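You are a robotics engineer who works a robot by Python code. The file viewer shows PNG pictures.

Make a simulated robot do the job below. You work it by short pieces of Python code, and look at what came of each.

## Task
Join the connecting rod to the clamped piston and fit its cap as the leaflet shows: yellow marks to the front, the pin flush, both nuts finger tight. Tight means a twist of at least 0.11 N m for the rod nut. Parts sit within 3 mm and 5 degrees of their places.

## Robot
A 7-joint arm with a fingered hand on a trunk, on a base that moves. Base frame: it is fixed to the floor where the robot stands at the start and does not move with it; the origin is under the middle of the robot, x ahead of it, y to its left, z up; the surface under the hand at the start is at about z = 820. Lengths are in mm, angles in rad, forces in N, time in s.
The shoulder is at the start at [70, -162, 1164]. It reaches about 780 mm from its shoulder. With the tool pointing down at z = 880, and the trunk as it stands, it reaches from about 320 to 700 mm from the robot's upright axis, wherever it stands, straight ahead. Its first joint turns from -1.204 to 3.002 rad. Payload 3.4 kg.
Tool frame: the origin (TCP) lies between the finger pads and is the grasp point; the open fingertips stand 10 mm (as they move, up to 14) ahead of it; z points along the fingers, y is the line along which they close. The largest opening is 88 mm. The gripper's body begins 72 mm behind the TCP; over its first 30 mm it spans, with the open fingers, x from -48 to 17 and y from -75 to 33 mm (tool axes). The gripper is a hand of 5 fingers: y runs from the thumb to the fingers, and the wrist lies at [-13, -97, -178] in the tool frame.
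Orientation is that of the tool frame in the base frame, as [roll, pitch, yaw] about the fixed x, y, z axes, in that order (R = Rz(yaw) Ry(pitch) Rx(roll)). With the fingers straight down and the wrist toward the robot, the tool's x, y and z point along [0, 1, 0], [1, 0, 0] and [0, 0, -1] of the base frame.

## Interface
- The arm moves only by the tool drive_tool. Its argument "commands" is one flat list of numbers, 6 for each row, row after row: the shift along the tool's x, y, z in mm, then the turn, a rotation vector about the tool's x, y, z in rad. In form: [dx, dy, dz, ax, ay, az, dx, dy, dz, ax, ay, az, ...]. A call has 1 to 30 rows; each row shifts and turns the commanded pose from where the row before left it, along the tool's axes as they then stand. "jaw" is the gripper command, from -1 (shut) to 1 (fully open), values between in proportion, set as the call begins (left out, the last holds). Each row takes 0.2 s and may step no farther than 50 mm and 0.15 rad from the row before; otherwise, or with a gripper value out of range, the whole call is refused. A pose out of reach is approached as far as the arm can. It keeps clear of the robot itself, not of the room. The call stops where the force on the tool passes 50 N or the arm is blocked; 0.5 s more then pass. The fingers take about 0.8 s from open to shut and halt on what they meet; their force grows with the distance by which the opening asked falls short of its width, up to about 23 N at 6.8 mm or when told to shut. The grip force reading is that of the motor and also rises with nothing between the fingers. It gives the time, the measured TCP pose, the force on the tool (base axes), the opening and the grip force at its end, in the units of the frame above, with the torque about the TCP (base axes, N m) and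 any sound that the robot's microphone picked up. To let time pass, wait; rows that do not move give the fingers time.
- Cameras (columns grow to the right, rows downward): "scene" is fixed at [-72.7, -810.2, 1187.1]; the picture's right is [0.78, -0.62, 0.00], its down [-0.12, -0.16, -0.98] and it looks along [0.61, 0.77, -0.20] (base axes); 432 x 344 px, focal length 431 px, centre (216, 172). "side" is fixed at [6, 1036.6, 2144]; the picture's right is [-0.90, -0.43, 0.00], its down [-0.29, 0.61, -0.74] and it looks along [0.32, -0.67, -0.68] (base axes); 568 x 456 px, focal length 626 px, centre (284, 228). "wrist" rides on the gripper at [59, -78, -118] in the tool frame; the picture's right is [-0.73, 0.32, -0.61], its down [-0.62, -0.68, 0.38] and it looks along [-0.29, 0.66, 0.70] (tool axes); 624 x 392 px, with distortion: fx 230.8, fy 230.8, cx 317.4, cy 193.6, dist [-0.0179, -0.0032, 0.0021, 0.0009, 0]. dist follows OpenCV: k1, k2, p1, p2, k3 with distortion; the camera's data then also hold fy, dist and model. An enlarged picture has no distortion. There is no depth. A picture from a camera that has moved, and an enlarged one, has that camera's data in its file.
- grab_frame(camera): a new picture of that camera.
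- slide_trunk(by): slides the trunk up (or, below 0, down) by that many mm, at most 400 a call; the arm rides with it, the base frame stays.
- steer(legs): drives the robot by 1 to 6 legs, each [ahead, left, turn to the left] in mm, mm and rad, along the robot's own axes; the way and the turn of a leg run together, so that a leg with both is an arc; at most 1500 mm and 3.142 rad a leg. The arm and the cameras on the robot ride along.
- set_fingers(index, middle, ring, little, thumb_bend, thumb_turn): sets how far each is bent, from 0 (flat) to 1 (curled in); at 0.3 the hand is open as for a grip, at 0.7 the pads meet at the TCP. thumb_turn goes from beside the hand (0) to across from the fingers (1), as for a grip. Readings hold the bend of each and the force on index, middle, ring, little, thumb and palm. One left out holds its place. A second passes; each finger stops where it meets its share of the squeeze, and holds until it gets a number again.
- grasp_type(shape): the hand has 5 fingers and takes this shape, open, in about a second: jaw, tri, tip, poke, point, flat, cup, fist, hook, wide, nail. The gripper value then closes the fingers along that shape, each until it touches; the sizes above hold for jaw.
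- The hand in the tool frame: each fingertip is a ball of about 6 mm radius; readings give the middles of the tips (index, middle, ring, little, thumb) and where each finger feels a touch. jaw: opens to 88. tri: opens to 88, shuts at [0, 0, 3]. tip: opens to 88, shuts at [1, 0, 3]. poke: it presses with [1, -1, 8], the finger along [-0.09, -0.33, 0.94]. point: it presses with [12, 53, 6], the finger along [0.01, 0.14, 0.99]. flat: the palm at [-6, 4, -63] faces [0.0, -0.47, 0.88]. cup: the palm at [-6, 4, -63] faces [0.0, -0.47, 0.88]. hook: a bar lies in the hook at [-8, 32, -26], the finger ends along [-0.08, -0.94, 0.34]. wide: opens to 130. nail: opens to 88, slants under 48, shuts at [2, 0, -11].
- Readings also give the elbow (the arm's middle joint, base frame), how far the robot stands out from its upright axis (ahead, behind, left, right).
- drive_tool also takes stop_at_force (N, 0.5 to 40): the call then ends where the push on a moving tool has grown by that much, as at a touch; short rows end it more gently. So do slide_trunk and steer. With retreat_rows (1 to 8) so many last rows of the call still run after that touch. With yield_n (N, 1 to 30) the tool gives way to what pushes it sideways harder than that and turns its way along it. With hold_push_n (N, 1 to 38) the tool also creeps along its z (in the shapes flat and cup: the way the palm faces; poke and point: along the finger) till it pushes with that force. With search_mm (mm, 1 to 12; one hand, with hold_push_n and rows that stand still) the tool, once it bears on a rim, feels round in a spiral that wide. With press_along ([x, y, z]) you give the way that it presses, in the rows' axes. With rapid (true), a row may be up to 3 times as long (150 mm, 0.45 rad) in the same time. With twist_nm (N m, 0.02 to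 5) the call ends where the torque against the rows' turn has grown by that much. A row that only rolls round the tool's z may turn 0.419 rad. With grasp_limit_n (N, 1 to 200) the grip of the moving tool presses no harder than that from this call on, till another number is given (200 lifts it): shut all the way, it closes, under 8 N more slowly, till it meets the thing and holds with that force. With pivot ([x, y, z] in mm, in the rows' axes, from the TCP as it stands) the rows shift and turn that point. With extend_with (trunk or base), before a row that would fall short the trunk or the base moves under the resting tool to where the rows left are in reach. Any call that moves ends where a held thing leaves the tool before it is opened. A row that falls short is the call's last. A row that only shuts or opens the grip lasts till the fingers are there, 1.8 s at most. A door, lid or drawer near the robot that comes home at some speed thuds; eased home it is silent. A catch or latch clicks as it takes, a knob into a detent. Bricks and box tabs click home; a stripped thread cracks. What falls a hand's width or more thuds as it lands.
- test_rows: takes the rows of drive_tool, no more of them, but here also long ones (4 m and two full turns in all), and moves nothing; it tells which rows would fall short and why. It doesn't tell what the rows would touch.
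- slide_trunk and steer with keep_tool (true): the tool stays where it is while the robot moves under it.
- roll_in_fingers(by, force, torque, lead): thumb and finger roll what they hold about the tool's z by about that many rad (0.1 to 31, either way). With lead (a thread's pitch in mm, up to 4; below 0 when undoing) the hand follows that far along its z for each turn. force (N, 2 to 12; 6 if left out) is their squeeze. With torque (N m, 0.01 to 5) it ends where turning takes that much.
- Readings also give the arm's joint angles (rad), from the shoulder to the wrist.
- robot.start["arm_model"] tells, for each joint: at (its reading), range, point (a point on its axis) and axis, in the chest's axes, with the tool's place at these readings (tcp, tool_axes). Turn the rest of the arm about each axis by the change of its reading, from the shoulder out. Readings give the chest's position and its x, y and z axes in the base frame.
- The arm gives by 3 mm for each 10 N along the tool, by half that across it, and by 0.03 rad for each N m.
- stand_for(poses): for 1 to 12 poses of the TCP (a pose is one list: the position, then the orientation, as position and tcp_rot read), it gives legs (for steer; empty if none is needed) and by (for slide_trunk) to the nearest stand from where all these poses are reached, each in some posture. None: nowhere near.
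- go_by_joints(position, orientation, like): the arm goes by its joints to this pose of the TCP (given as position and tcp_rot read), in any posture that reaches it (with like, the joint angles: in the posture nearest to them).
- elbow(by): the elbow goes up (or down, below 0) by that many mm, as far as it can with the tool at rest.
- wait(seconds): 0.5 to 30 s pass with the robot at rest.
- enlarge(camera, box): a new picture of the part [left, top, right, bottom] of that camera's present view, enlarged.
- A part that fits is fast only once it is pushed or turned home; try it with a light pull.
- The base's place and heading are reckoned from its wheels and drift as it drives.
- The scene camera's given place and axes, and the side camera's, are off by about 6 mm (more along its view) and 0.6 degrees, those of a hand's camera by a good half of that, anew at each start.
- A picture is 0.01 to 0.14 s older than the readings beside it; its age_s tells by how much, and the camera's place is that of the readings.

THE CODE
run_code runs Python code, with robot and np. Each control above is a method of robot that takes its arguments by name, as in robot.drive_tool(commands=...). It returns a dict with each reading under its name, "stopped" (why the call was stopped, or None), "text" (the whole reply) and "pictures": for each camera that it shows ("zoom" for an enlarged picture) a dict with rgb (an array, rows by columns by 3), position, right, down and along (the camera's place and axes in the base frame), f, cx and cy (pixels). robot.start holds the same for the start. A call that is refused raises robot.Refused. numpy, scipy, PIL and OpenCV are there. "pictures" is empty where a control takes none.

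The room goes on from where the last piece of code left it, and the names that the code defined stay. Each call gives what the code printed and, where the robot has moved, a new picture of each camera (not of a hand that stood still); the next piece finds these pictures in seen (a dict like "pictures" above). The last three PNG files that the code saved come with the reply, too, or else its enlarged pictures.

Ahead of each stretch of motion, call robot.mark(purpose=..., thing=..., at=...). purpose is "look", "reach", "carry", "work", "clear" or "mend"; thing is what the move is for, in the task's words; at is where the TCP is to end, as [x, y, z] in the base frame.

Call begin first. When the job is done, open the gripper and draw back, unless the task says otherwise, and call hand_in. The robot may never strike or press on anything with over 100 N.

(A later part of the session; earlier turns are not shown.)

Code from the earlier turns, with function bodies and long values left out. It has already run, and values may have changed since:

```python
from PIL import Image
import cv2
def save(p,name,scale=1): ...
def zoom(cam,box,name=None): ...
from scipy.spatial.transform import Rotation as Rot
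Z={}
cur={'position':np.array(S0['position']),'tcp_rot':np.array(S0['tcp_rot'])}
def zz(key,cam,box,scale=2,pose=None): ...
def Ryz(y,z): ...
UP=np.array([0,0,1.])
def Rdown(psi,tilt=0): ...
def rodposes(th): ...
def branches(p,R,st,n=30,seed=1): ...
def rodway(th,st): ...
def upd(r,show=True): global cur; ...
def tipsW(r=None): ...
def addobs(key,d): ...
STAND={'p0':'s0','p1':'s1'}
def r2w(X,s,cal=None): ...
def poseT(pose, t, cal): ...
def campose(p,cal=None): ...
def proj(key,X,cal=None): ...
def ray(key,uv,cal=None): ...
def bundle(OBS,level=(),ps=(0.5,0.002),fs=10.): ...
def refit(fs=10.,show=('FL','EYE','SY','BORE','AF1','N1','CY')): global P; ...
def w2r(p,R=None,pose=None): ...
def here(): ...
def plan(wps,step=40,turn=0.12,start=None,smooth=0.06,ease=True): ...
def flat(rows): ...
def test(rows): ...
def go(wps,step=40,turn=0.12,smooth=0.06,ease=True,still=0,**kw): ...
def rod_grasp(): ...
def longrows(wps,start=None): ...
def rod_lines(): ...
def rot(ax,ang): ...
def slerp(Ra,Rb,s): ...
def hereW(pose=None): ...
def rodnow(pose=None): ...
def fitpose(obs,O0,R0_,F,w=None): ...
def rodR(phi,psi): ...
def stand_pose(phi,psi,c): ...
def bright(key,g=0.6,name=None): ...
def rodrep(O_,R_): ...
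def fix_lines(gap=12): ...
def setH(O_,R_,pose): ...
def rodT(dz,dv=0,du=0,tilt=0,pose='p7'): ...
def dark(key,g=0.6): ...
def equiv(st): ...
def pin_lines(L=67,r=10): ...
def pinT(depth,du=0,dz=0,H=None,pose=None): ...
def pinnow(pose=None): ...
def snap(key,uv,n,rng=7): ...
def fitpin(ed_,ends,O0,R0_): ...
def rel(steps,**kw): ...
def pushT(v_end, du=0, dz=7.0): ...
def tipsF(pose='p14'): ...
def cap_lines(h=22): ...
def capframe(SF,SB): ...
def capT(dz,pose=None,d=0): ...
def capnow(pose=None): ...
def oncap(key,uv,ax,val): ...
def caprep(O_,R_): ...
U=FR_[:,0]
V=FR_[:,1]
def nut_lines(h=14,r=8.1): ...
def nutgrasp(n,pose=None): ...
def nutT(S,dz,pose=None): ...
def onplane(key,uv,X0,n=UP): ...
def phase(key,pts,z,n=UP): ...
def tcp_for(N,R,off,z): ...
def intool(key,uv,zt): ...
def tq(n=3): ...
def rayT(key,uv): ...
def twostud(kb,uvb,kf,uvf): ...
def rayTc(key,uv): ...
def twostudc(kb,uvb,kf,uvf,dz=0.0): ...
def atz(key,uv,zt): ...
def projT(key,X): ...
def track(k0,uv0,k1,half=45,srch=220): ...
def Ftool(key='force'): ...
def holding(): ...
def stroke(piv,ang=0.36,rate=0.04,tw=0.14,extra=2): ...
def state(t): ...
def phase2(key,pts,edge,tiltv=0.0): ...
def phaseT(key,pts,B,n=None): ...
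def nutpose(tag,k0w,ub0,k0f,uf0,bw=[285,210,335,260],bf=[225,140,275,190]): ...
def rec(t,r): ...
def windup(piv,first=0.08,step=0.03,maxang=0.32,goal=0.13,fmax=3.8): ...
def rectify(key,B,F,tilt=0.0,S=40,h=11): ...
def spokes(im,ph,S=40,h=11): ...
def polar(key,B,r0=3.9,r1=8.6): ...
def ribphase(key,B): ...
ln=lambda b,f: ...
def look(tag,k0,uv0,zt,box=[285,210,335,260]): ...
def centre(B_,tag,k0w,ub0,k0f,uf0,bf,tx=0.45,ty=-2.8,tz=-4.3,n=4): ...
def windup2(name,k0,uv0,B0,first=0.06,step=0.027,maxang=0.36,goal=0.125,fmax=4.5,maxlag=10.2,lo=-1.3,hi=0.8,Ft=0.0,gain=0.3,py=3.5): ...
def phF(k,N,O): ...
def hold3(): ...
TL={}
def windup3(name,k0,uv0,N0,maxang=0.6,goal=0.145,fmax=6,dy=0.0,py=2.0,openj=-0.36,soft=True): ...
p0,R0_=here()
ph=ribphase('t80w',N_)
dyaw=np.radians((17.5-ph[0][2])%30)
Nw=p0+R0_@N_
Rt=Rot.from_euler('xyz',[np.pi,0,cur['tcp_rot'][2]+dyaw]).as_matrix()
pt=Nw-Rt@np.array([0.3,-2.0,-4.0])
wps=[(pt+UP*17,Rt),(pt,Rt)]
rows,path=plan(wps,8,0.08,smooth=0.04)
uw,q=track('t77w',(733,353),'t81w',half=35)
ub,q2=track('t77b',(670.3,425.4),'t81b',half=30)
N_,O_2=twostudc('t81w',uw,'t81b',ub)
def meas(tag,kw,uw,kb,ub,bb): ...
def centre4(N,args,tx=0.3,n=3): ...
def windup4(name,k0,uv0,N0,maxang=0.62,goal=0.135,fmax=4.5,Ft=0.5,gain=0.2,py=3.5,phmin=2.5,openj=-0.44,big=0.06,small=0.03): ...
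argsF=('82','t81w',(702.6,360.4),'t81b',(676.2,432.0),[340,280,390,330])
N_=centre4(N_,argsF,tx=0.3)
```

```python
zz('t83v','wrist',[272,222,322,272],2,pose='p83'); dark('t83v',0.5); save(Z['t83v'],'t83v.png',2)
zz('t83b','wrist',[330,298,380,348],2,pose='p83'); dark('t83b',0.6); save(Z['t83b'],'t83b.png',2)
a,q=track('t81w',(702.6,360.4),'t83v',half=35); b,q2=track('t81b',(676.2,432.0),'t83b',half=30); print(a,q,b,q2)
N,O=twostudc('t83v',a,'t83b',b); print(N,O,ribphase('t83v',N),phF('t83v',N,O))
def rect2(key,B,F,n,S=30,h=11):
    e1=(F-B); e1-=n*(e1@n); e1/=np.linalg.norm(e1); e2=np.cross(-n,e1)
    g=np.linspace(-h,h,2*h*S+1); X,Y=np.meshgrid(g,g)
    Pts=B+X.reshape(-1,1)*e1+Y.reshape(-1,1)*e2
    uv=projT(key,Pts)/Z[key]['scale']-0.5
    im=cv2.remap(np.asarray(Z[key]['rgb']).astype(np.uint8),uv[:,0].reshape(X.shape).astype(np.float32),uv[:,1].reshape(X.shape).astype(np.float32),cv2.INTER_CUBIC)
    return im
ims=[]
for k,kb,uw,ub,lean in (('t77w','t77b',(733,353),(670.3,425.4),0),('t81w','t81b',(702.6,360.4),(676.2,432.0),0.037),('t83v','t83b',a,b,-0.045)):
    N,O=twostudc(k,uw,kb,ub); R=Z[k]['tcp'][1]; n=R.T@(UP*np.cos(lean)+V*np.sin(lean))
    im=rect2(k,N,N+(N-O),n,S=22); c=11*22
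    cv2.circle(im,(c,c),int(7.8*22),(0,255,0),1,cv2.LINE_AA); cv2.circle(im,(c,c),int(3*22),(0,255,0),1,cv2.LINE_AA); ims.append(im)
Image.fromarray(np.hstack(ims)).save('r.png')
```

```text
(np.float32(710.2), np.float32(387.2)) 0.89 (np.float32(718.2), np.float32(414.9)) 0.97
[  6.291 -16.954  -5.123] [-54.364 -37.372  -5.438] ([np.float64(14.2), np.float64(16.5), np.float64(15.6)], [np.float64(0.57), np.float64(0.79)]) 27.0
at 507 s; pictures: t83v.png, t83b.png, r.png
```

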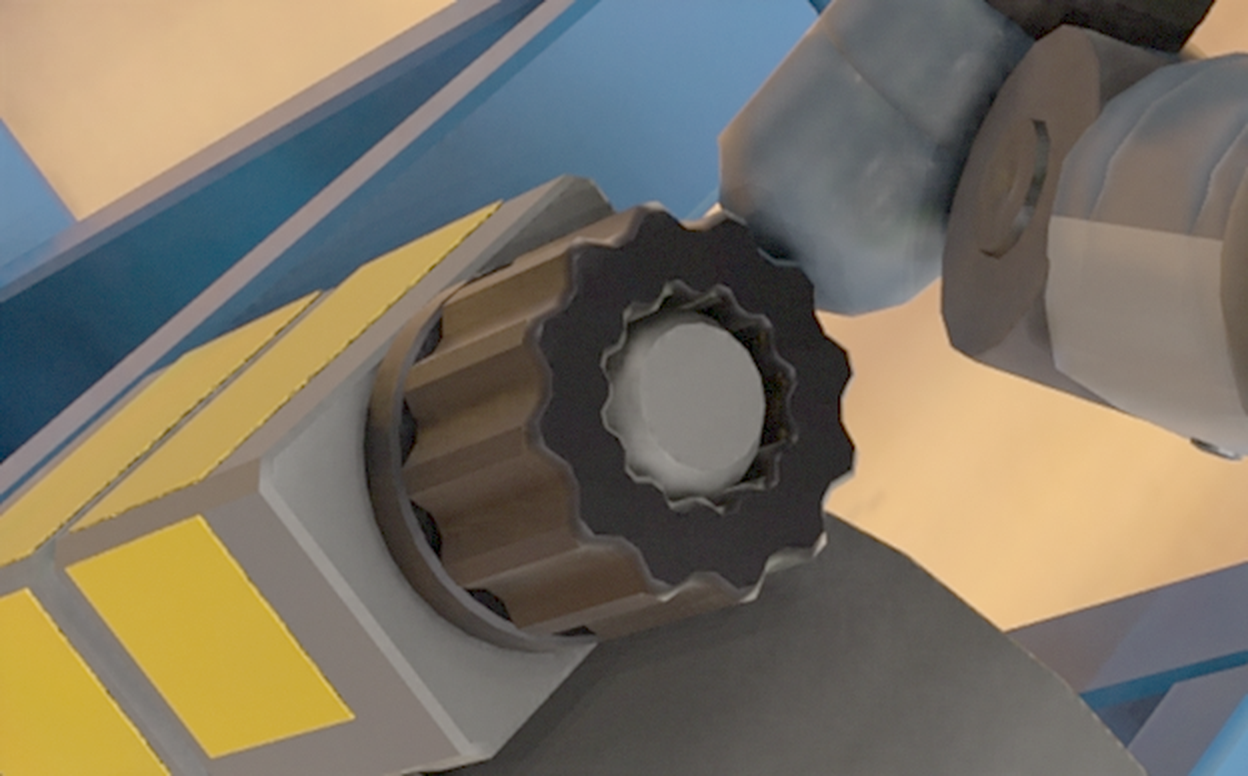

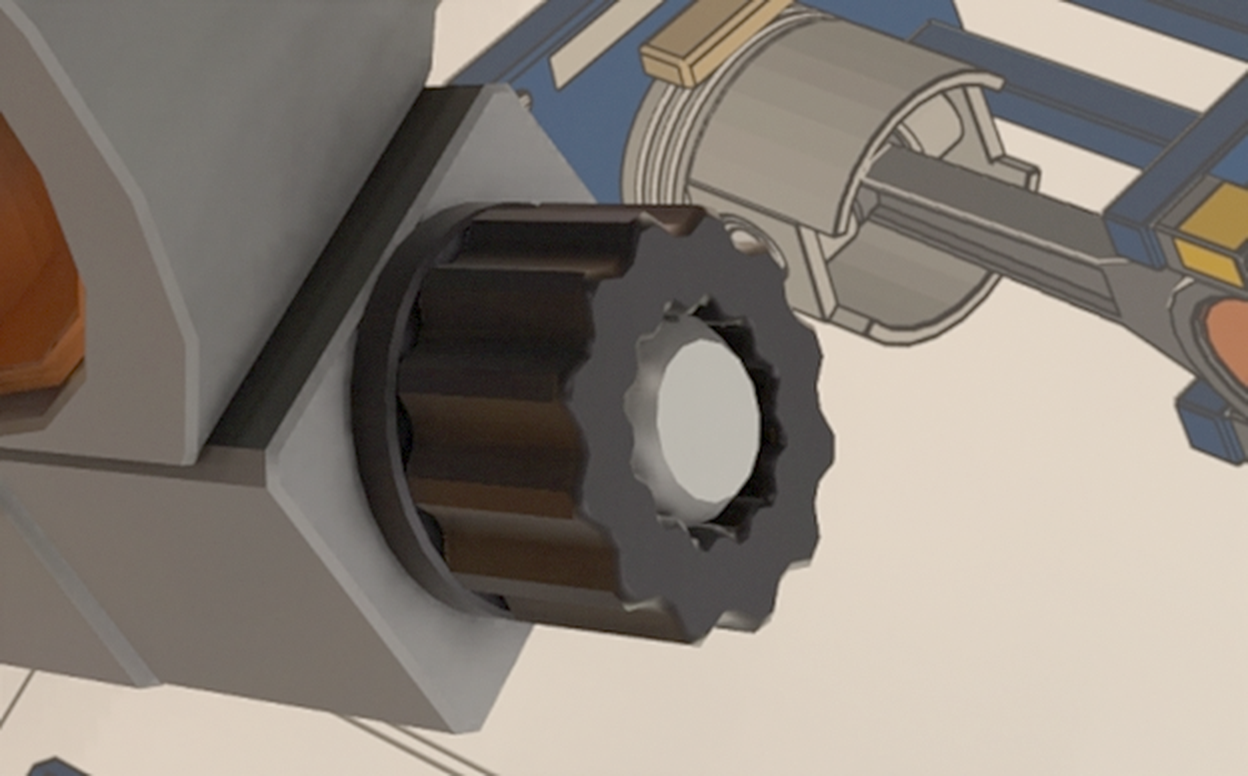

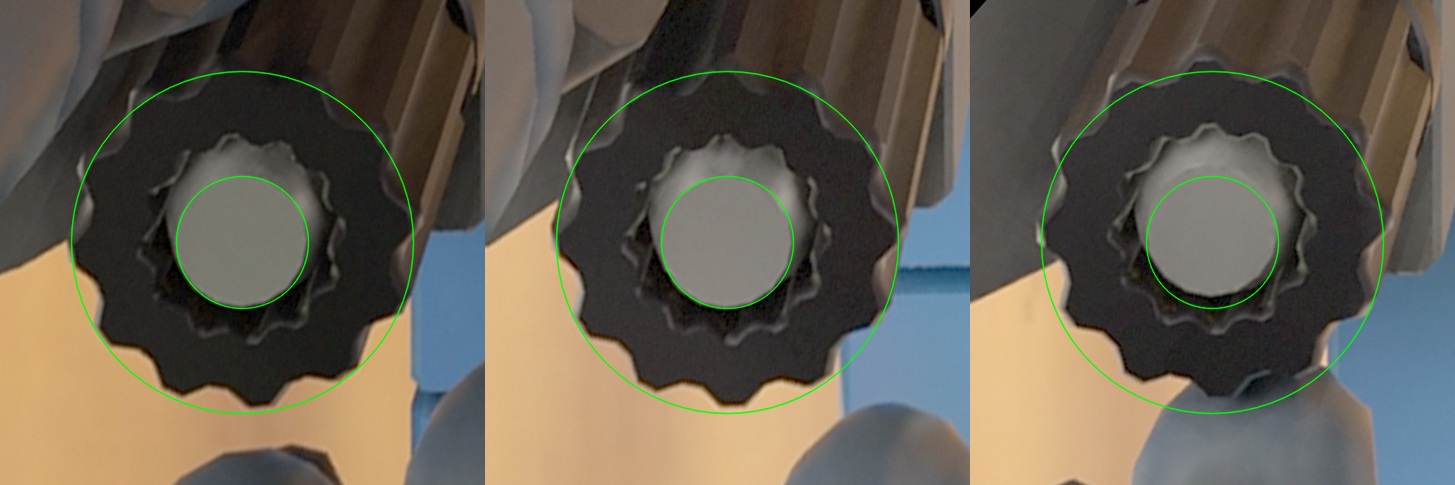

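```python
def trk(k0,uv0,k,half):
    s_=Z[k]['f']/Z[k0]['f']; t=dict(Z[k0]); t['rgb']=cv2.resize(np.asarray(t['rgb']),None,fx=s_,fy=s_); Z['_t']=t
    return track('_t',(uv0[0]*s_,uv0[1]*s_),k,half=int(half*s_))
save(Z['B_0'],'b0.png',2)
for k in ['n38w','n43w','n44w','n49w','A_0','A_1','A_2','A_3','B_0','B_1','B_2','B_3','B_4','B_5','t70w','t71w','t73w','C_0','C_1']:
    th,q1=trk('B_0',(618,610),k,42); ix,q2=trk('B_0',(800,130),k,36)
    T_=atz(k,th,-11); I_=atz(k,ix,-8)
    try:
        nu,q3=trk('n64w',(713.4,383.8),k,30); N=atz(k,nu,-4)
    except Exception as e: N=np.zeros(3); q3=0
    print('%-5s'%k,'thumb',T_[:2].round(2),q1,'index',I_[:2].round(2),q2,'sep',(I_-T_)[:2].round(2),'nut',N[:2].round(2),q3,'idx-nut',(I_-N)[:2].round(2),'th-nut',(T_-N)[:2].round(2))
```

```text
n38w  thumb [  4.71 -18.73] 0.89 index [3.49 7.86] 0.95 sep [-1.22 26.59] nut [ 0.48 -2.91] 0.93 idx-nut [ 3.01 10.77] th-nut [  4.23 -15.81]
n43w  thumb [  4.92 -19.42] 0.95 index [2.83 9.66] 0.98 sep [-2.09 29.08] nut [ 1.85 -1.29] 0.98 idx-nut [ 0.98 10.95] th-nut [  3.07 -18.13]
n44w  thumb [  6.31 -16.73] 0.92 index [2.26 9.18] 0.95 sep [-4.05 25.91] nut [6.13 0.54] 0.96 idx-nut [-3.87  8.64] th-nut [  0.18 -17.27]
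n49w  thumb [  5.09 -17.96] 0.96 index [-1.73 13.32] 0.81 sep [-6.81 31.27] nut [-0.47  1.65] 0.98 idx-nut [-1.26 11.66] th-nut [  5.56 -19.61]
A_0   thumb [  4.88 -17.85] 0.98 index [2.86 9.67] 0.97 sep [-2.02 27.52] nut [ 1.05 -1.36] 0.94 idx-nut [ 1.8  11.03] th-nut [  3.83 -16.49]
A_1   thumb [  4.29 -17.24] 0.97 index [ 3.09 10.36] 0.98 sep [-1.2  27.59] nut [ 1.03 -0.78] 0.95 idx-nut [ 2.06 11.14] th-nut [  3.26 -16.46]
A_2   thumb [  3.85 -17.08] 0.97 index [ 2.92 10.56] 0.98 sep [-0.93 27.64] nut [ 0.67 -0.51] 0.95 idx-nut [ 2.25 11.06] th-nut [  3.18 -16.58]
A_3   thumb [  6.31 -16.27] 0.96 index [ 3.18 10.19] 0.98 sep [-3.13 26.47] nut [5.28 0.09] 0.96 idx-nut [-2.11 10.1 ] th-nut [  1.02 -16.37]
B_0   thumb [  4.09 -18.78] 1.0 index [3.07 8.11] 1.0 sep [-1.02 26.89] nut [ 0.   -2.32] 0.96 idx-nut [ 3.07 10.43] th-nut [  4.09 -16.46]
B_1   thumb [  3.32 -19.16] 0.97 index [3.13 7.63] 0.99 sep [-0.19 26.79] nut [-0.64 -2.64] 0.97 idx-nut [ 3.77 10.27] th-nut [  3.97 -16.52]
B_2   thumb [  3.44 -18.66] 0.97 index [3.01 8.21] 0.99 sep [-0.43 26.87] nut [-0.76 -2.28] 0.97 idx-nut [ 3.77 10.49] th-nut [  4.21 -16.38]
B_3   thumb [  3.66 -18.86] 0.98 index [3.3  8.02] 0.98 sep [-0.36 26.89] nut [-0.55 -2.44] 0.98 idx-nut [ 3.85 10.46] th-nut [  4.21 -16.43]
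B_4   thumb [  3.98 -19.17] 0.97 index [3.54 7.56] 0.98 sep [-0.44 26.73] nut [-0.12 -3.01] 0.97 idx-nut [ 3.67 10.57] th-nut [  4.1  -16.16]
B_5   thumb [  5.43 -19.05] 0.96 index [3.01 7.28] 0.97 sep [-2.42 26.33] nut [ 2.63 -3.15] 0.97 idx-nut [ 0.38 10.43] th-nut [  2.8 -15.9]
t70w  thumb [2.09 9.22] 0.68 index [-1.47 12.42] 0.77 sep [-3.56  3.2 ] nut [-14.07  20.78] 0.74 idx-nut [12.6  -8.36] th-nut [ 16.16 -11.56]
t71w  thumb [  5.49 -18.76] 0.79 index [ 2.13 13.05] 0.94 sep [-3.36 31.81] nut [-10.36 -11.3 ] 0.66 idx-nut [12.48 24.34] th-nut [15.84 -7.46]
t73w  thumb [  4.93 -19.14] 0.8 index [ 2.06 12.97] 0.95 sep [-2.87 32.11] nut [ 18.9  -33.49] 0.67 idx-nut [-16.84  46.46] th-nut [-13.97  14.34]
C_0   thumb [  4.97 -17.67] 0.8 index [ 17.09 -23.19] 0.79 sep [12.12 -5.53] nut [-0.22  0.53] 0.96 idx-nut [ 17.31 -23.72] th-nut [  5.19 -18.2 ]
C_1   thumb [  5.51 -15.76] 0.8 index [-5.59 14.39] 0.78 sep [-11.1   30.15] nut [1.09 0.6 ] 0.94 idx-nut [-6.68 13.79] th-nut [  4.42 -16.36]
at 507 s; pictures: b0.png
```

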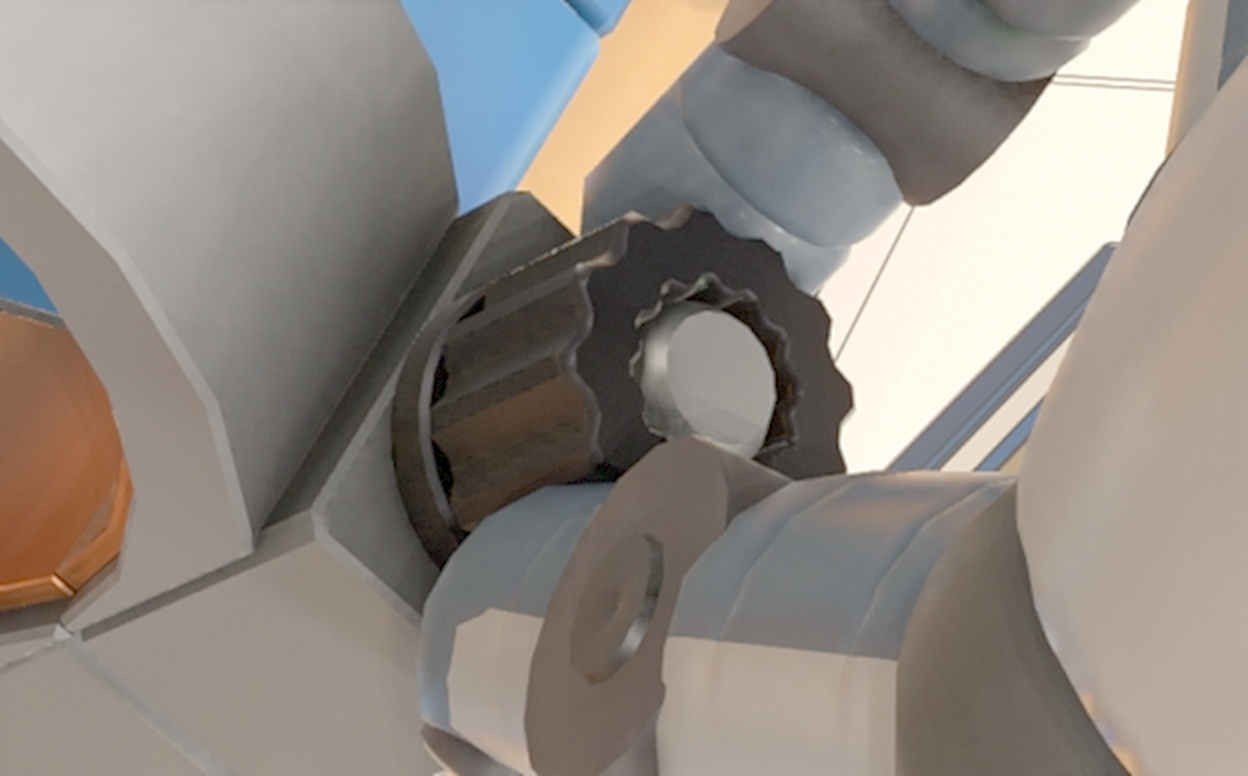

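```python
p0,R0_=here()
Nw=p0+R0_@np.array([6.2,-17.2,-5.0])
Rt=Rot.from_euler('xyz',[np.pi,0,3.33]).as_matrix()
pt=Nw-Rt@np.array([0.0,-0.5,-1.8]); print(pt)
robot.mark(purpose='mend',thing='connecting rod',at=[float(x) for x in pt])
r=upd(robot.drive_tool(commands=[0,0.5,-4,0,0,0, 0,0,-8,0,0,0, 0,0,-7,0,0,0])); state('lift')
if here()[0][2]>1045:
    go([(pt+UP*17,Rt),(pt,Rt)],8,0.08,smooth=0.04,jaw=-0.40,grasp_limit_n=6); print(cur['fingertips'],cur['finger forces'])
    N_,O_2,a,b=meas('84','t81w',(702.6,360.4),'t81b',(676.2,432.0),[328,288,378,338])
    save(Z['t84w'],'t84w.png',2); save(Z['t84b'],'t84b.png',2)
```

```text
[ 507.374  -98.164 1031.721]
{'stopped': None, 'clock': 507.9, 'position': [510.8, -82.0, 1049.4], 'tcp_rot': [3.14, -0.005, -3.116], 'force': [0.0, -0.4, -1.0], 'wrist_torque': [-0.01, -0.01, 0.01], 'gripper_width': 4.5, 'finger_force': 0.0}
lift clk 507.9 stop None Tz 0.01 Ft [ 0.  -0.4  1. ] yaw -3.116 ff 0.0 0.1 tips [4.5, -11.5, -4.8] [-3.1, 10.6, -4.0] touch None None
{'stopped': None, 'clock': 509.7, 'position': [510.1, -98.8, 1029.9], 'tcp_rot': [3.14, 0.002, -2.955], 'force': [1.0, -0.6, 0.3], 'wrist_torque': [-0.02, -0.01, 0.01], 'gripper_width': 23.8, 'finger_force': 0.2}
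err [ 2.7 -0.6 -1.8] [ 2. -2. -2.] q [1.848, 0.403, -1.859, 1.405, -0.737, 1.059, 2.098]
[[0.0, 18.6, 3.2], [-7.6, -2.8, -40.0], [-20.5, -5.8, -45.8], [-29.4, -6.9, -51.9], [0.6, -20.0, 1.8]] [0.0, 0.0, 0.1, 0.1, 0.1, 0.1]
meas 84 (np.float32(664.4), np.float32(316.8)) 0.96 (np.float32(727.8), np.float32(390.7)) 0.97 [ 3.34 -0.91 -2.95] [-53.4 -30.4  -2.9] [26.1, 25.4, 25.7] rel 28.2
at 510 s; pictures: scene, wrist, side, t84w.png, t84b.png
```

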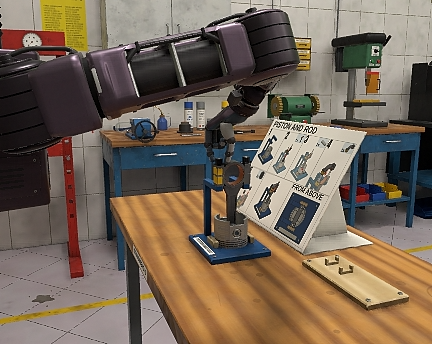

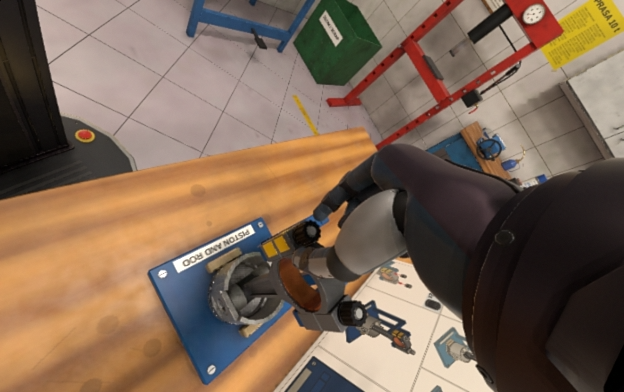

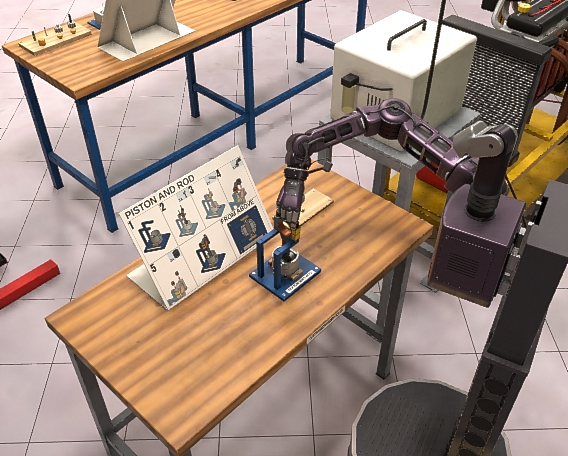

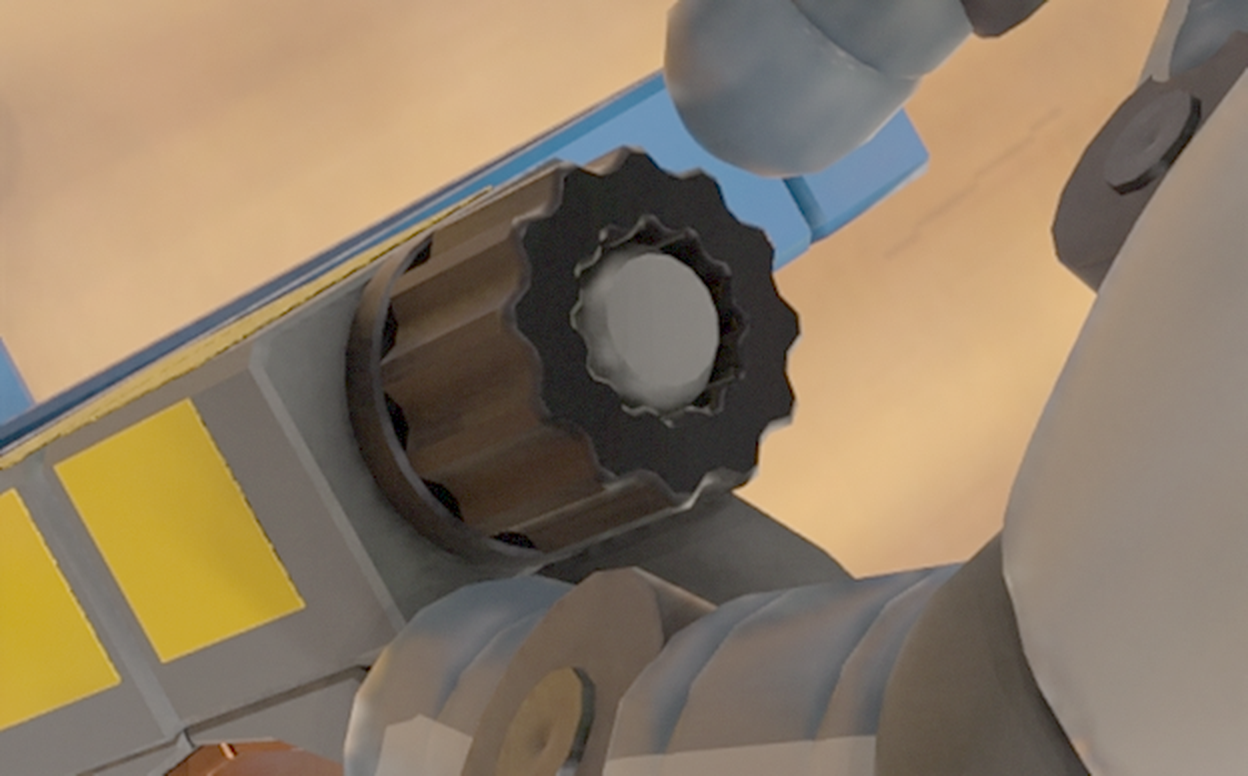

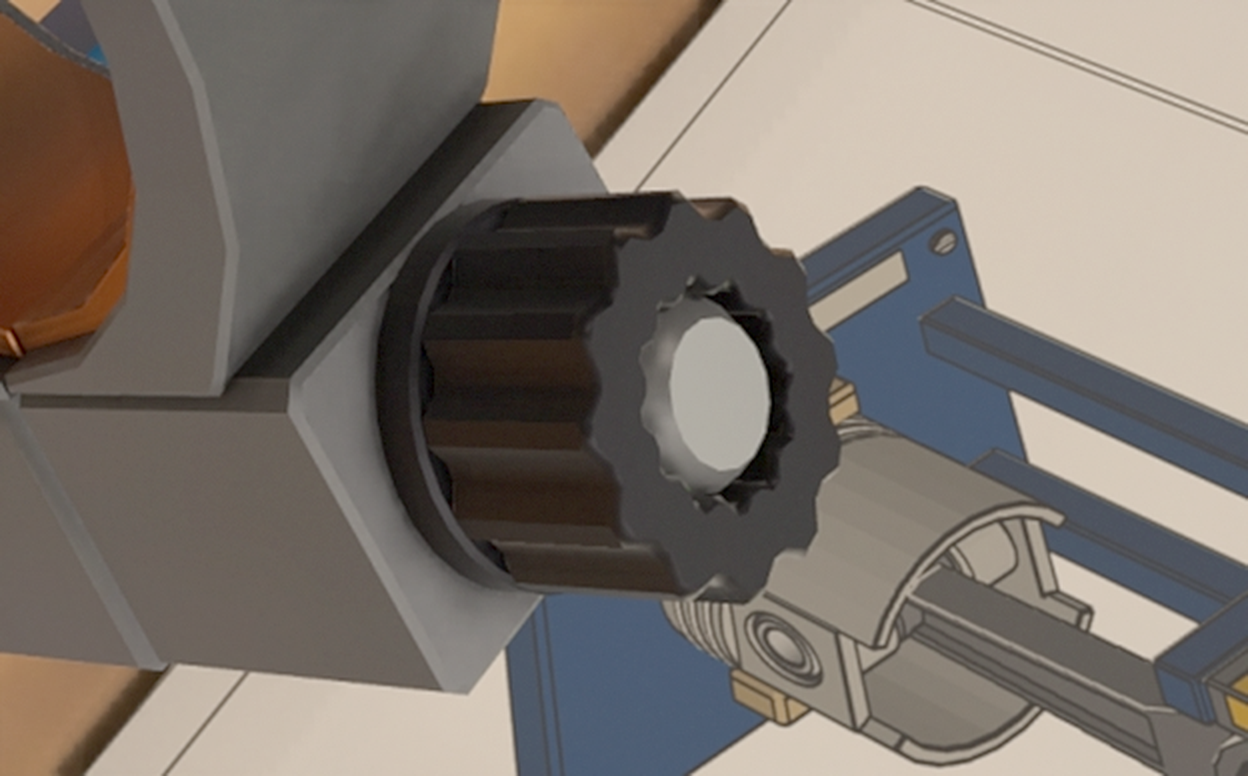

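```python
argsF=('85','t84w',(664.4,316.8),'t84b',(727.8,390.7),[328,288,378,338])
upd(robot.drive_tool(commands=[2.4,0,-0.4,0,0,0]),show=False); N_,O_2,a,b=meas(*argsF)
N_=centre4(N_,argsF,tx=0.1,n=1) if abs(N_[0]-0.1)>0.5 else N_
LL=[]
def obsL(t,r,k0='t84w',uv0=(664.4,316.8),zt=-2.6,ft=None):
    upd(r,show=False); tag='L_%d'%len(LL)
    B,ph,q,uv=look(tag,k0,uv0,zt); pi_=ribphase(tag,B)[0][0]; F=Ftool('mean force'); f=cur['finger forces']
    ft=ft or ('t70w',(610,592),(770,110))
    th,q1=trk(ft[0],ft[1],tag,42); ix,q2=trk(ft[0],ft[2],tag,30); T_=atz(tag,th,-11); I_=atz(tag,ix,-8)
    LL.append(dict(t=t,Tz=cur['wrist_torque'][2],F=F,B=B,ph=pi_,yaw=cur['tcp_rot'][2]%(2*np.pi),T=T_,I=I_,th=th,ix=ix,cur=dict(cur),tag=tag))
    print('%-8s yaw %.3f Tz %.2f F %s nut %s ph %.1f q%.2f ff %.1f %.1f sep %s i-n %s t-n %s q %.2f %.2f'%(t,LL[-1]['yaw'],LL[-1]['Tz'],F,B[:2].round(2),pi_,q,f[0],f[4],(I_-T_)[:2].round(2),(I_-B)[:2].round(2),(T_-B)[:2].round(2),q1,q2),cur['stopped'] or '')
    return LL[-1]
if abs(N_[0]-0.1)<0.7:
    h=obsL('pinch',robot.drive_tool(commands=[0,0,0,0,0,0]*3,jaw=-1,grasp_limit_n=7))
    if min(cur['finger forces'][0],cur['finger forces'][4])>3:
        v=here()[1].T@V
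        h=obsL('upright',robot.drive_tool(commands=flat(np.array([np.r_[v*s,0,0,0] for s in (1.5,2.5,2.5,1.8,0,0)]))))
    zz('t86s','scene',[205,140,262,195],3); zz('t86d','side',[262,195,312,250],2); save(Z[h['tag']],'w.png',2)
```

```text
meas 85 (np.float32(695.7), np.float32(359.4)) 0.99 (np.float32(757.7), np.float32(429.9)) 1.0 [ 1.06 -1.55 -2.68] [-55.7 -31.1  -2.6] [26.5, 25.7, 26.1] rel 28.6
meas 85 (np.float32(705.8), np.float32(365.2)) 0.99 (np.float32(768.7), np.float32(438.3)) 0.99 [ 0.72 -1.68 -3.06] [-56.1 -31.2  -3. ] [25.9, 25.2, 25.5] rel 28.0
pinch    yaw 3.328 Tz 0.04 F [0.3 0.1 0.1] nut [-0.45 -1.13] ph 26.1 q0.98 ff 6.0 5.6 sep [25.65  9.31] i-n [31.55 -9.06] t-n [  5.9  -18.37] q 0.86 0.70 
upright  yaw 3.328 Tz -0.03 F [ 0.3 -0.6 -0.1] nut [-0.41 -1.41] ph 29.1 q0.97 ff 3.5 4.4 sep [21.9  12.24] i-n [27.88 -6.25] t-n [  5.98 -18.49] q 0.85 0.71
at 514 s; pictures: scene, wrist, side, t86s.png, t86d.png, w.png
```

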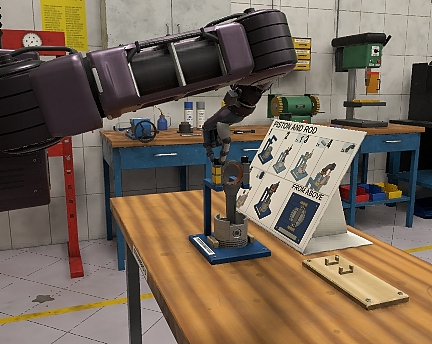

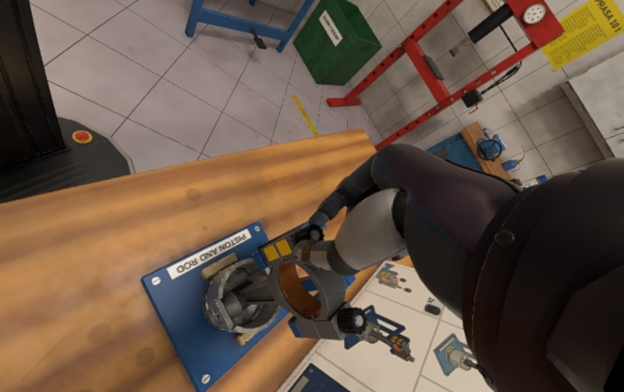

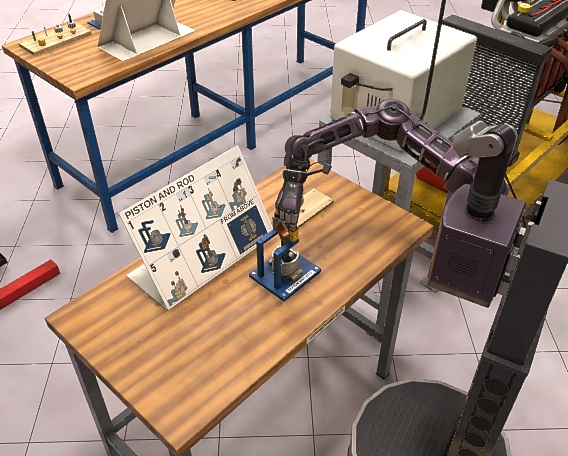

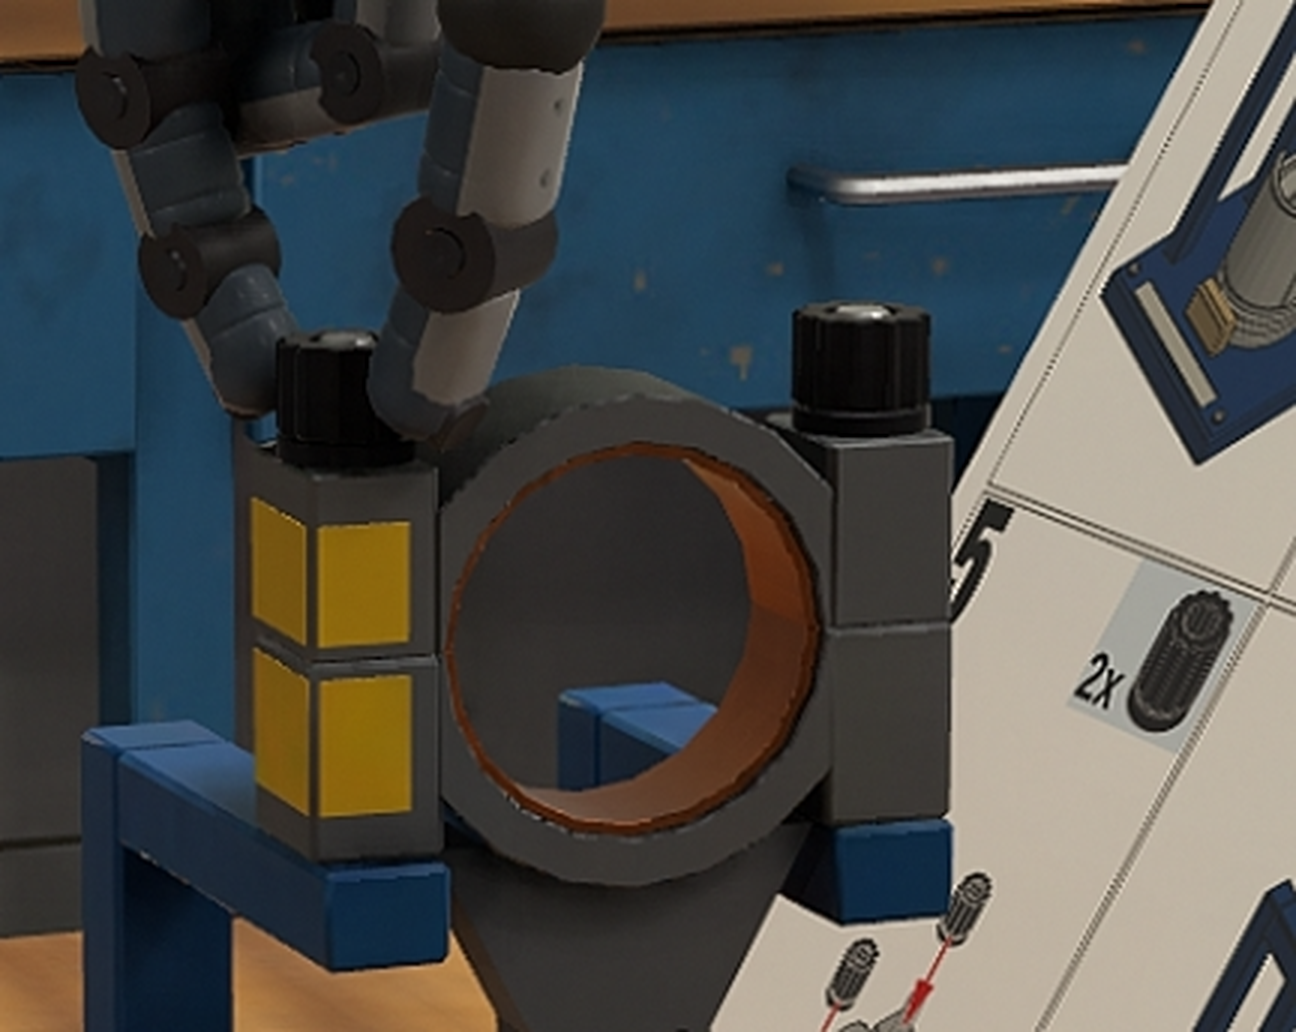

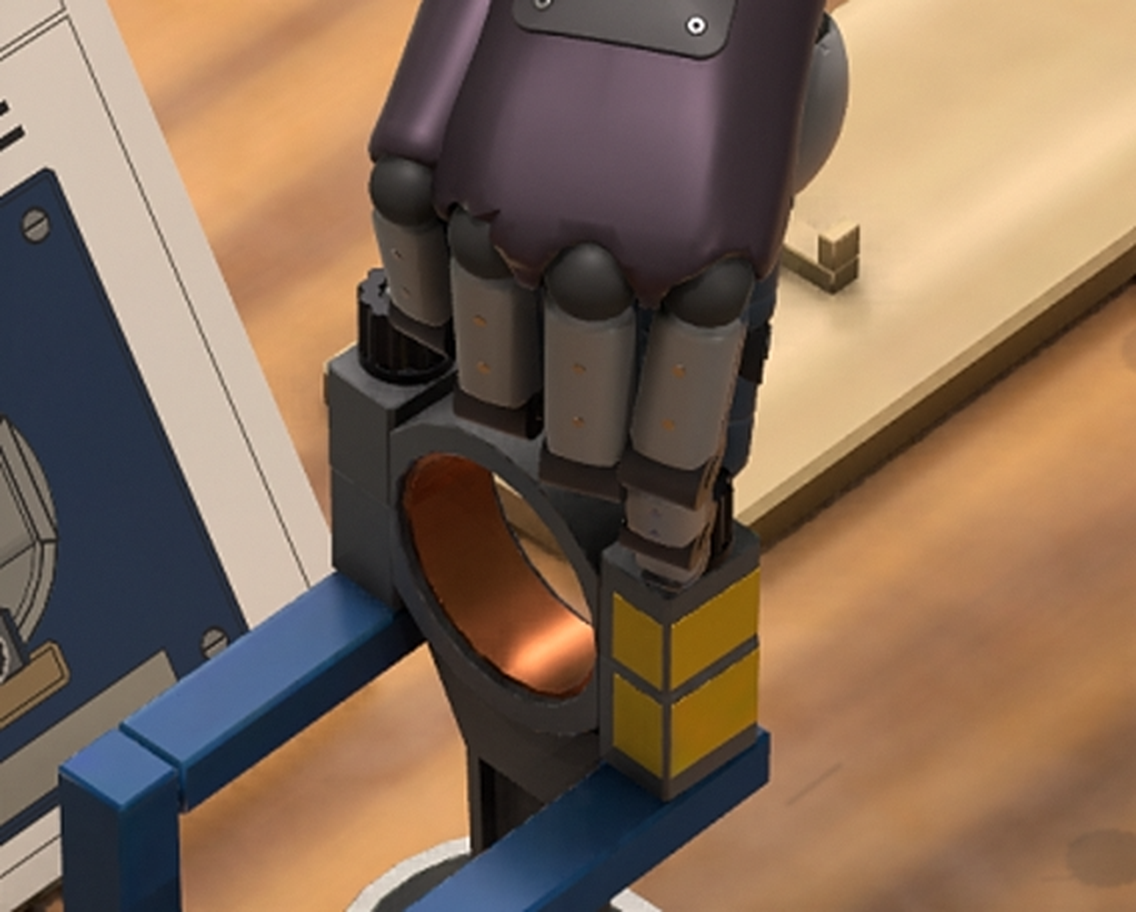

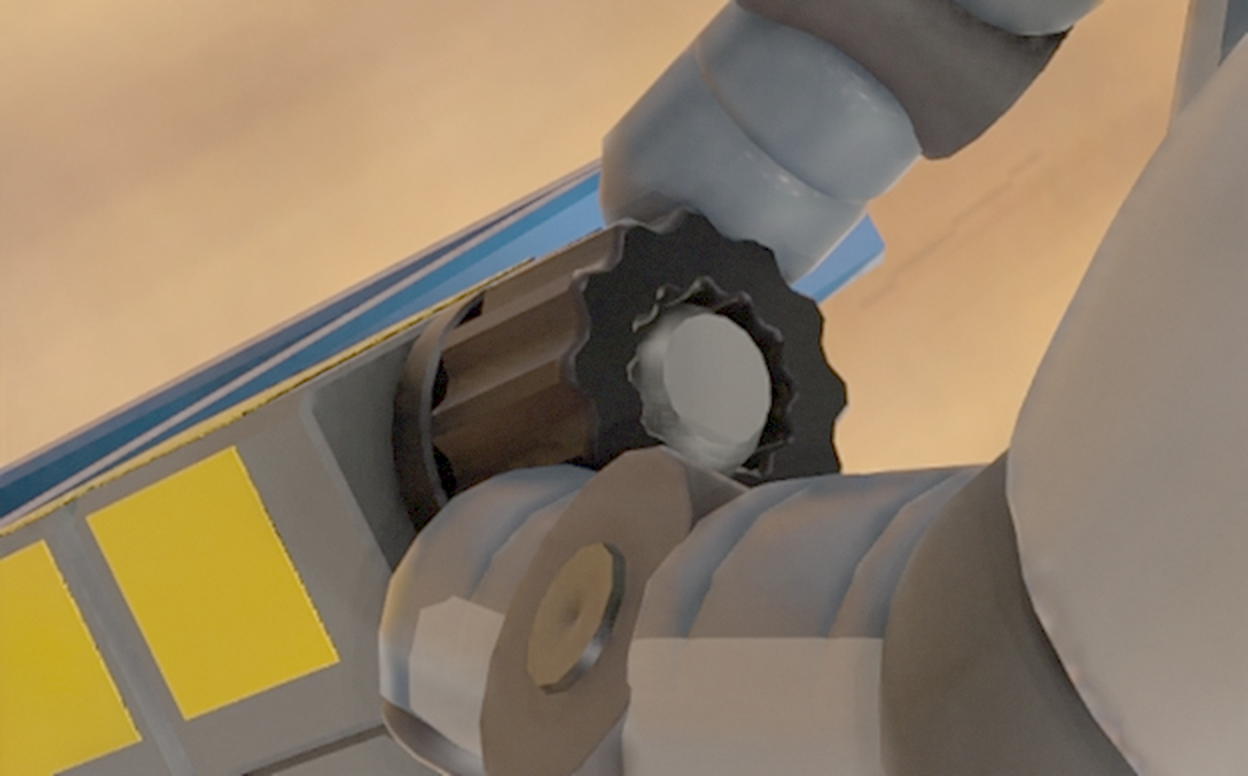

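```python
ft=('L_1',(578,617),(790,130))
robot.mark(purpose='work',thing='second rod nut',at=[float(x) for x in here()[0]-UP*1])
h=obsL('down1',robot.drive_tool(commands=[0,0,1.3,0,0,0]+[0,0,0,0,0,0]*3),ft=ft,zt=-2.9); print(cur['position'])
h=obsL('down2',robot.drive_tool(commands=[0,0,0.9,0,0,0]+[0,0,0,0,0,0]*3),ft=ft,zt=-3.5); print(cur['position'])
tot=0
for i in range(10):
    Fm=h['F']; dd=np.clip(0.25*Fm,-0.6,0.6); dz=-0.7 if i==0 else 0
    h=obsL('turn%.2f'%(tot+0.075),robot.drive_tool(commands=[float(dd[0])/2,float(dd[1])/2,dz/2,0,0,0.0375]*2+[0,0,0,0,0,0]*2,pivot=[0.0,1.0,0]),ft=ft,zt=-3.5); tot+=0.075
    if min(cur['finger forces'][0],cur['finger forces'][4])<1.0 or abs(h['B'][0])>2.5: print('halt'); break
keys=[l['tag'] for l in LL[-12:]]
ims=[cv2.resize(np.asarray(Z[k]['rgb'])[:,130:530],None,fx=0.8,fy=0.8) for k in keys]
while len(ims)%4: ims.append(ims[0]*0)
Image.fromarray(np.vstack([np.hstack(ims[i:i+4]) for i in range(0,len(ims),4)])).save('seq.png')
```

```text
down1    yaw 3.328 Tz -0.02 F [ 0.5  0.5 -1.2] nut [-0.84 -0.87] ph 28.5 q0.97 ff 4.9 4.4 sep [-1.84 27.43] i-n [4.5  8.29] t-n [  6.34 -19.13] q 0.98 0.97 
[508.0, -89.1, 1030.6]
down2    yaw 3.328 Tz 0.00 F [ 0.5 -0.3 -2.2] nut [-1.96 -0.76] ph 0.5 q0.97 ff 6.8 6.5 sep [-2.1 26.4] i-n [5.42 7.68] t-n [  7.52 -18.72] q 0.98 0.90 
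[507.5, -89.8, 1030.0]
turn0.07 yaw 3.260 Tz -0.01 F [ 0.6  0.5 -1.4] nut [-1.99  0.24] ph 26.5 q0.97 ff 3.9 2.8 sep [-2.49 27.45] i-n [4.92 8.16] t-n [  7.41 -19.28] q 0.97 0.92 
turn0.15 yaw 3.184 Tz 0.00 F [ 0.9  1.  -0.7] nut [-2.1  -0.11] ph 21.3 q0.97 ff 4.2 2.4 sep [-2.1  27.57] i-n [5.33 8.23] t-n [  7.43 -19.34] q 0.96 0.92 
turn0.22 yaw 3.108 Tz 0.00 F [ 1.2  1.  -0.7] nut [-2.89 -0.08] ph 16.7 q0.96 ff 4.2 2.9 sep [-2.09 27.7 ] i-n [5.54 8.28] t-n [  7.63 -19.42] q 0.96 0.91 
halt
at 519 s; pictures: scene, wrist, side, seq.png
```

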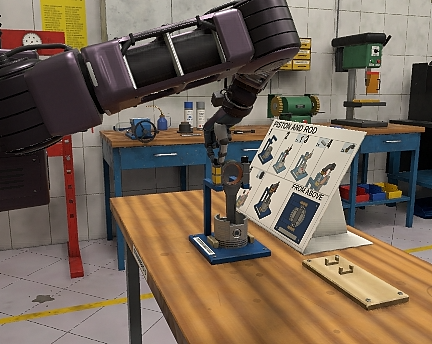

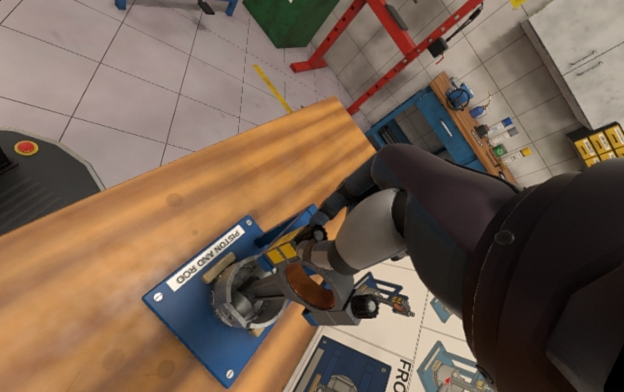

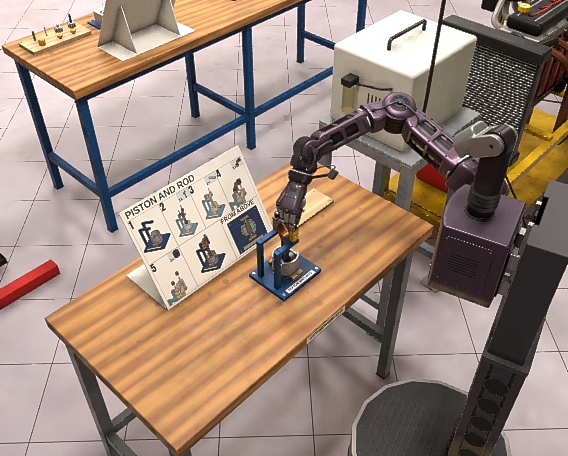

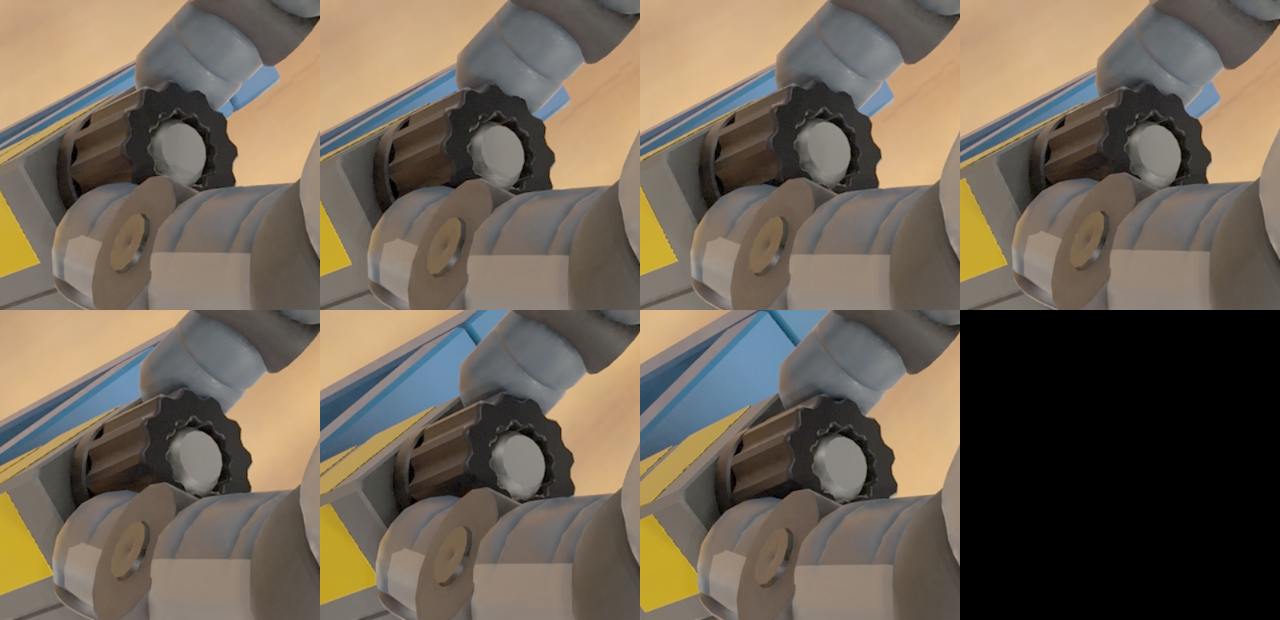

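```python
def gray(k): return cv2.cvtColor(np.asarray(Z[k]['rgb']).astype(np.uint8),cv2.COLOR_RGB2GRAY).astype(np.float32)
def wtrack(k0,uv0,k1,half,guess=None,win=45):
    a,b=gray(k0),gray(k1); x,y=int(round(uv0[0]/2)),int(round(uv0[1]/2)); y0=max(y-half,0)
    t=a[y0:y+half,x-half:x+half]; oy=y-y0
    m=cv2.matchTemplate(b,t,cv2.TM_CCOEFF_NORMED); g=guess or uv0; gi,gj=int(g[0]/2-half),int(g[1]/2-oy)
    mask=np.zeros(m.shape,np.uint8); mask[max(gj-win,0):gj+win,max(gi-win,0):gi+win]=1
    _,v,_,(i,j)=cv2.minMaxLoc(m,mask)
    sub=lambda l,c,r_: 0.5*(l-r_)/(l-2*c+r_)
    di=sub(m[j,i-1],m[j,i],m[j,i+1]) if 0<i<m.shape[1]-1 else 0; dj=sub(m[j-1,i],m[j,i],m[j+1,i]) if 0<j<m.shape[0]-1 else 0
    return (float(uv0[0]+(i+di+half-x)*2),float(uv0[1]+(j+dj+oy-y)*2)),round(v,2)
def disc(key,guess,rad=105):
    # centre of the bright, even stud top near guess
    g=cv2.GaussianBlur(gray(key),(0,0),1.0); x,y=int(guess[0]/2),int(guess[1]/2); v=np.median(g[y-6:y+6,x-6:x+6])
    return v
def wz(tag,box,g):
    p=dict(zoom('wrist',box)); p['scale']=2; p['cam']='wrist'; p['tcp']=here(); p['pose']=None; Z[tag]=p; dark(tag,g)
def wristpx(Xt):
    c=np.array([59,-78,-118.]); r_=np.array([-0.73,0.32,-0.61]); d_=np.array([-0.62,-0.68,0.38]); a_=np.array([-0.29,0.66,0.70]); q=Xt-c
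    return np.array([317.4+230.8*(q@r_)/(q@a_),193.6+230.8*(q@d_)/(q@a_)])
ST={}
def both(tag,side):
    """side +1: front nut in the fingers (other stud toward +U); -1: back nut"""
    wz(tag,[285,210,335,260],0.5); R=here()[1]
    uv,q=wtrack(ST['kw'],ST['uw'],tag,28,guess=(715,375),win=75)
    N=atz(tag,uv,ST['z']); Op=N+R.T@U*64*side; c=wristpx(Op); box=[int(c[0]-25),int(c[1]-25),int(c[0]+25),int(c[1]+25)]
    wz(tag+'o',box,0.6 if side>0 else 0.8)
    g=tuple(projT(tag+'o',Op)[0]); ub,q2=wtrack(ST['ko'],ST['uo'],tag+'o',ST.get('ho',28),guess=g,win=60); relp=None
    if q2>0.8:
        N,O=twostudc(tag,uv,tag+'o',ub); ST['z']=N[2]; lnn=np.degrees(np.arctan2(*((N-O)*side)[1::-1]))
    ph=ribphase(tag,N)[0]
    if q2>0.8: relp=round(float((ph[0]-lnn)%30),1)
    return dict(N=N,ph=float((ph[0]+10)%30-10),ph2=float((ph[2]+10)%30-10),rel=relp,q=q,q2=q2,uv=uv,ub=ub,ln=lnn if q2>0.8 else None,tag=tag)
def showm(m): print('nut',m['N'].round(2),'ph %.1f/%.1f'%(m['ph'],m['ph2']),'rel',m['rel'],'q',m['q'],m['q2'])
ST.update(kw='t77w',uw=(733,353),ko='t77b',uo=(670.3,425.4),z=-3.8)
m=both('e0',1); showm(m)
N=m['N']
a=np.radians(m['ph']-8.0); print('turn',a)
p0,R0_=here()
robot.mark(purpose='reach',thing='second rod nut',at=[float(x) for x in p0+R0_@np.array([N[0],N[1]+2,0])])
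d=(N-np.array([0.3,-1.8,-3.6]))*0.8
upd(robot.drive_tool(commands=[0,0,0,0,0,0]+[d[0]/2,d[1]/2,d[2]/2,0,0,a/2]*2,jaw=-0.44,pivot=[float(N[0]),float(N[1])+2,0]),show=False)
m=both('e1',1); showm(m); save(Z['e1'],'w.png',2); save(Z['e1o'],'o.png',2); print(cur['tcp_rot'],cur['position'])
```

```text
nut [-2.44 -0.67 -4.32] ph 16.7/14.2 rel 28.2 q 0.98 0.99
turn 0.15184364492350666
nut [-0.28 -1.94 -3.3 ] ph 7.8/7.8 rel 27.9 q 0.98 0.98
[3.139, 0.004, 2.954] [510.0, -88.2, 1030.1]
at 521 s; pictures: scene, wrist, side, w.png, o.png
```

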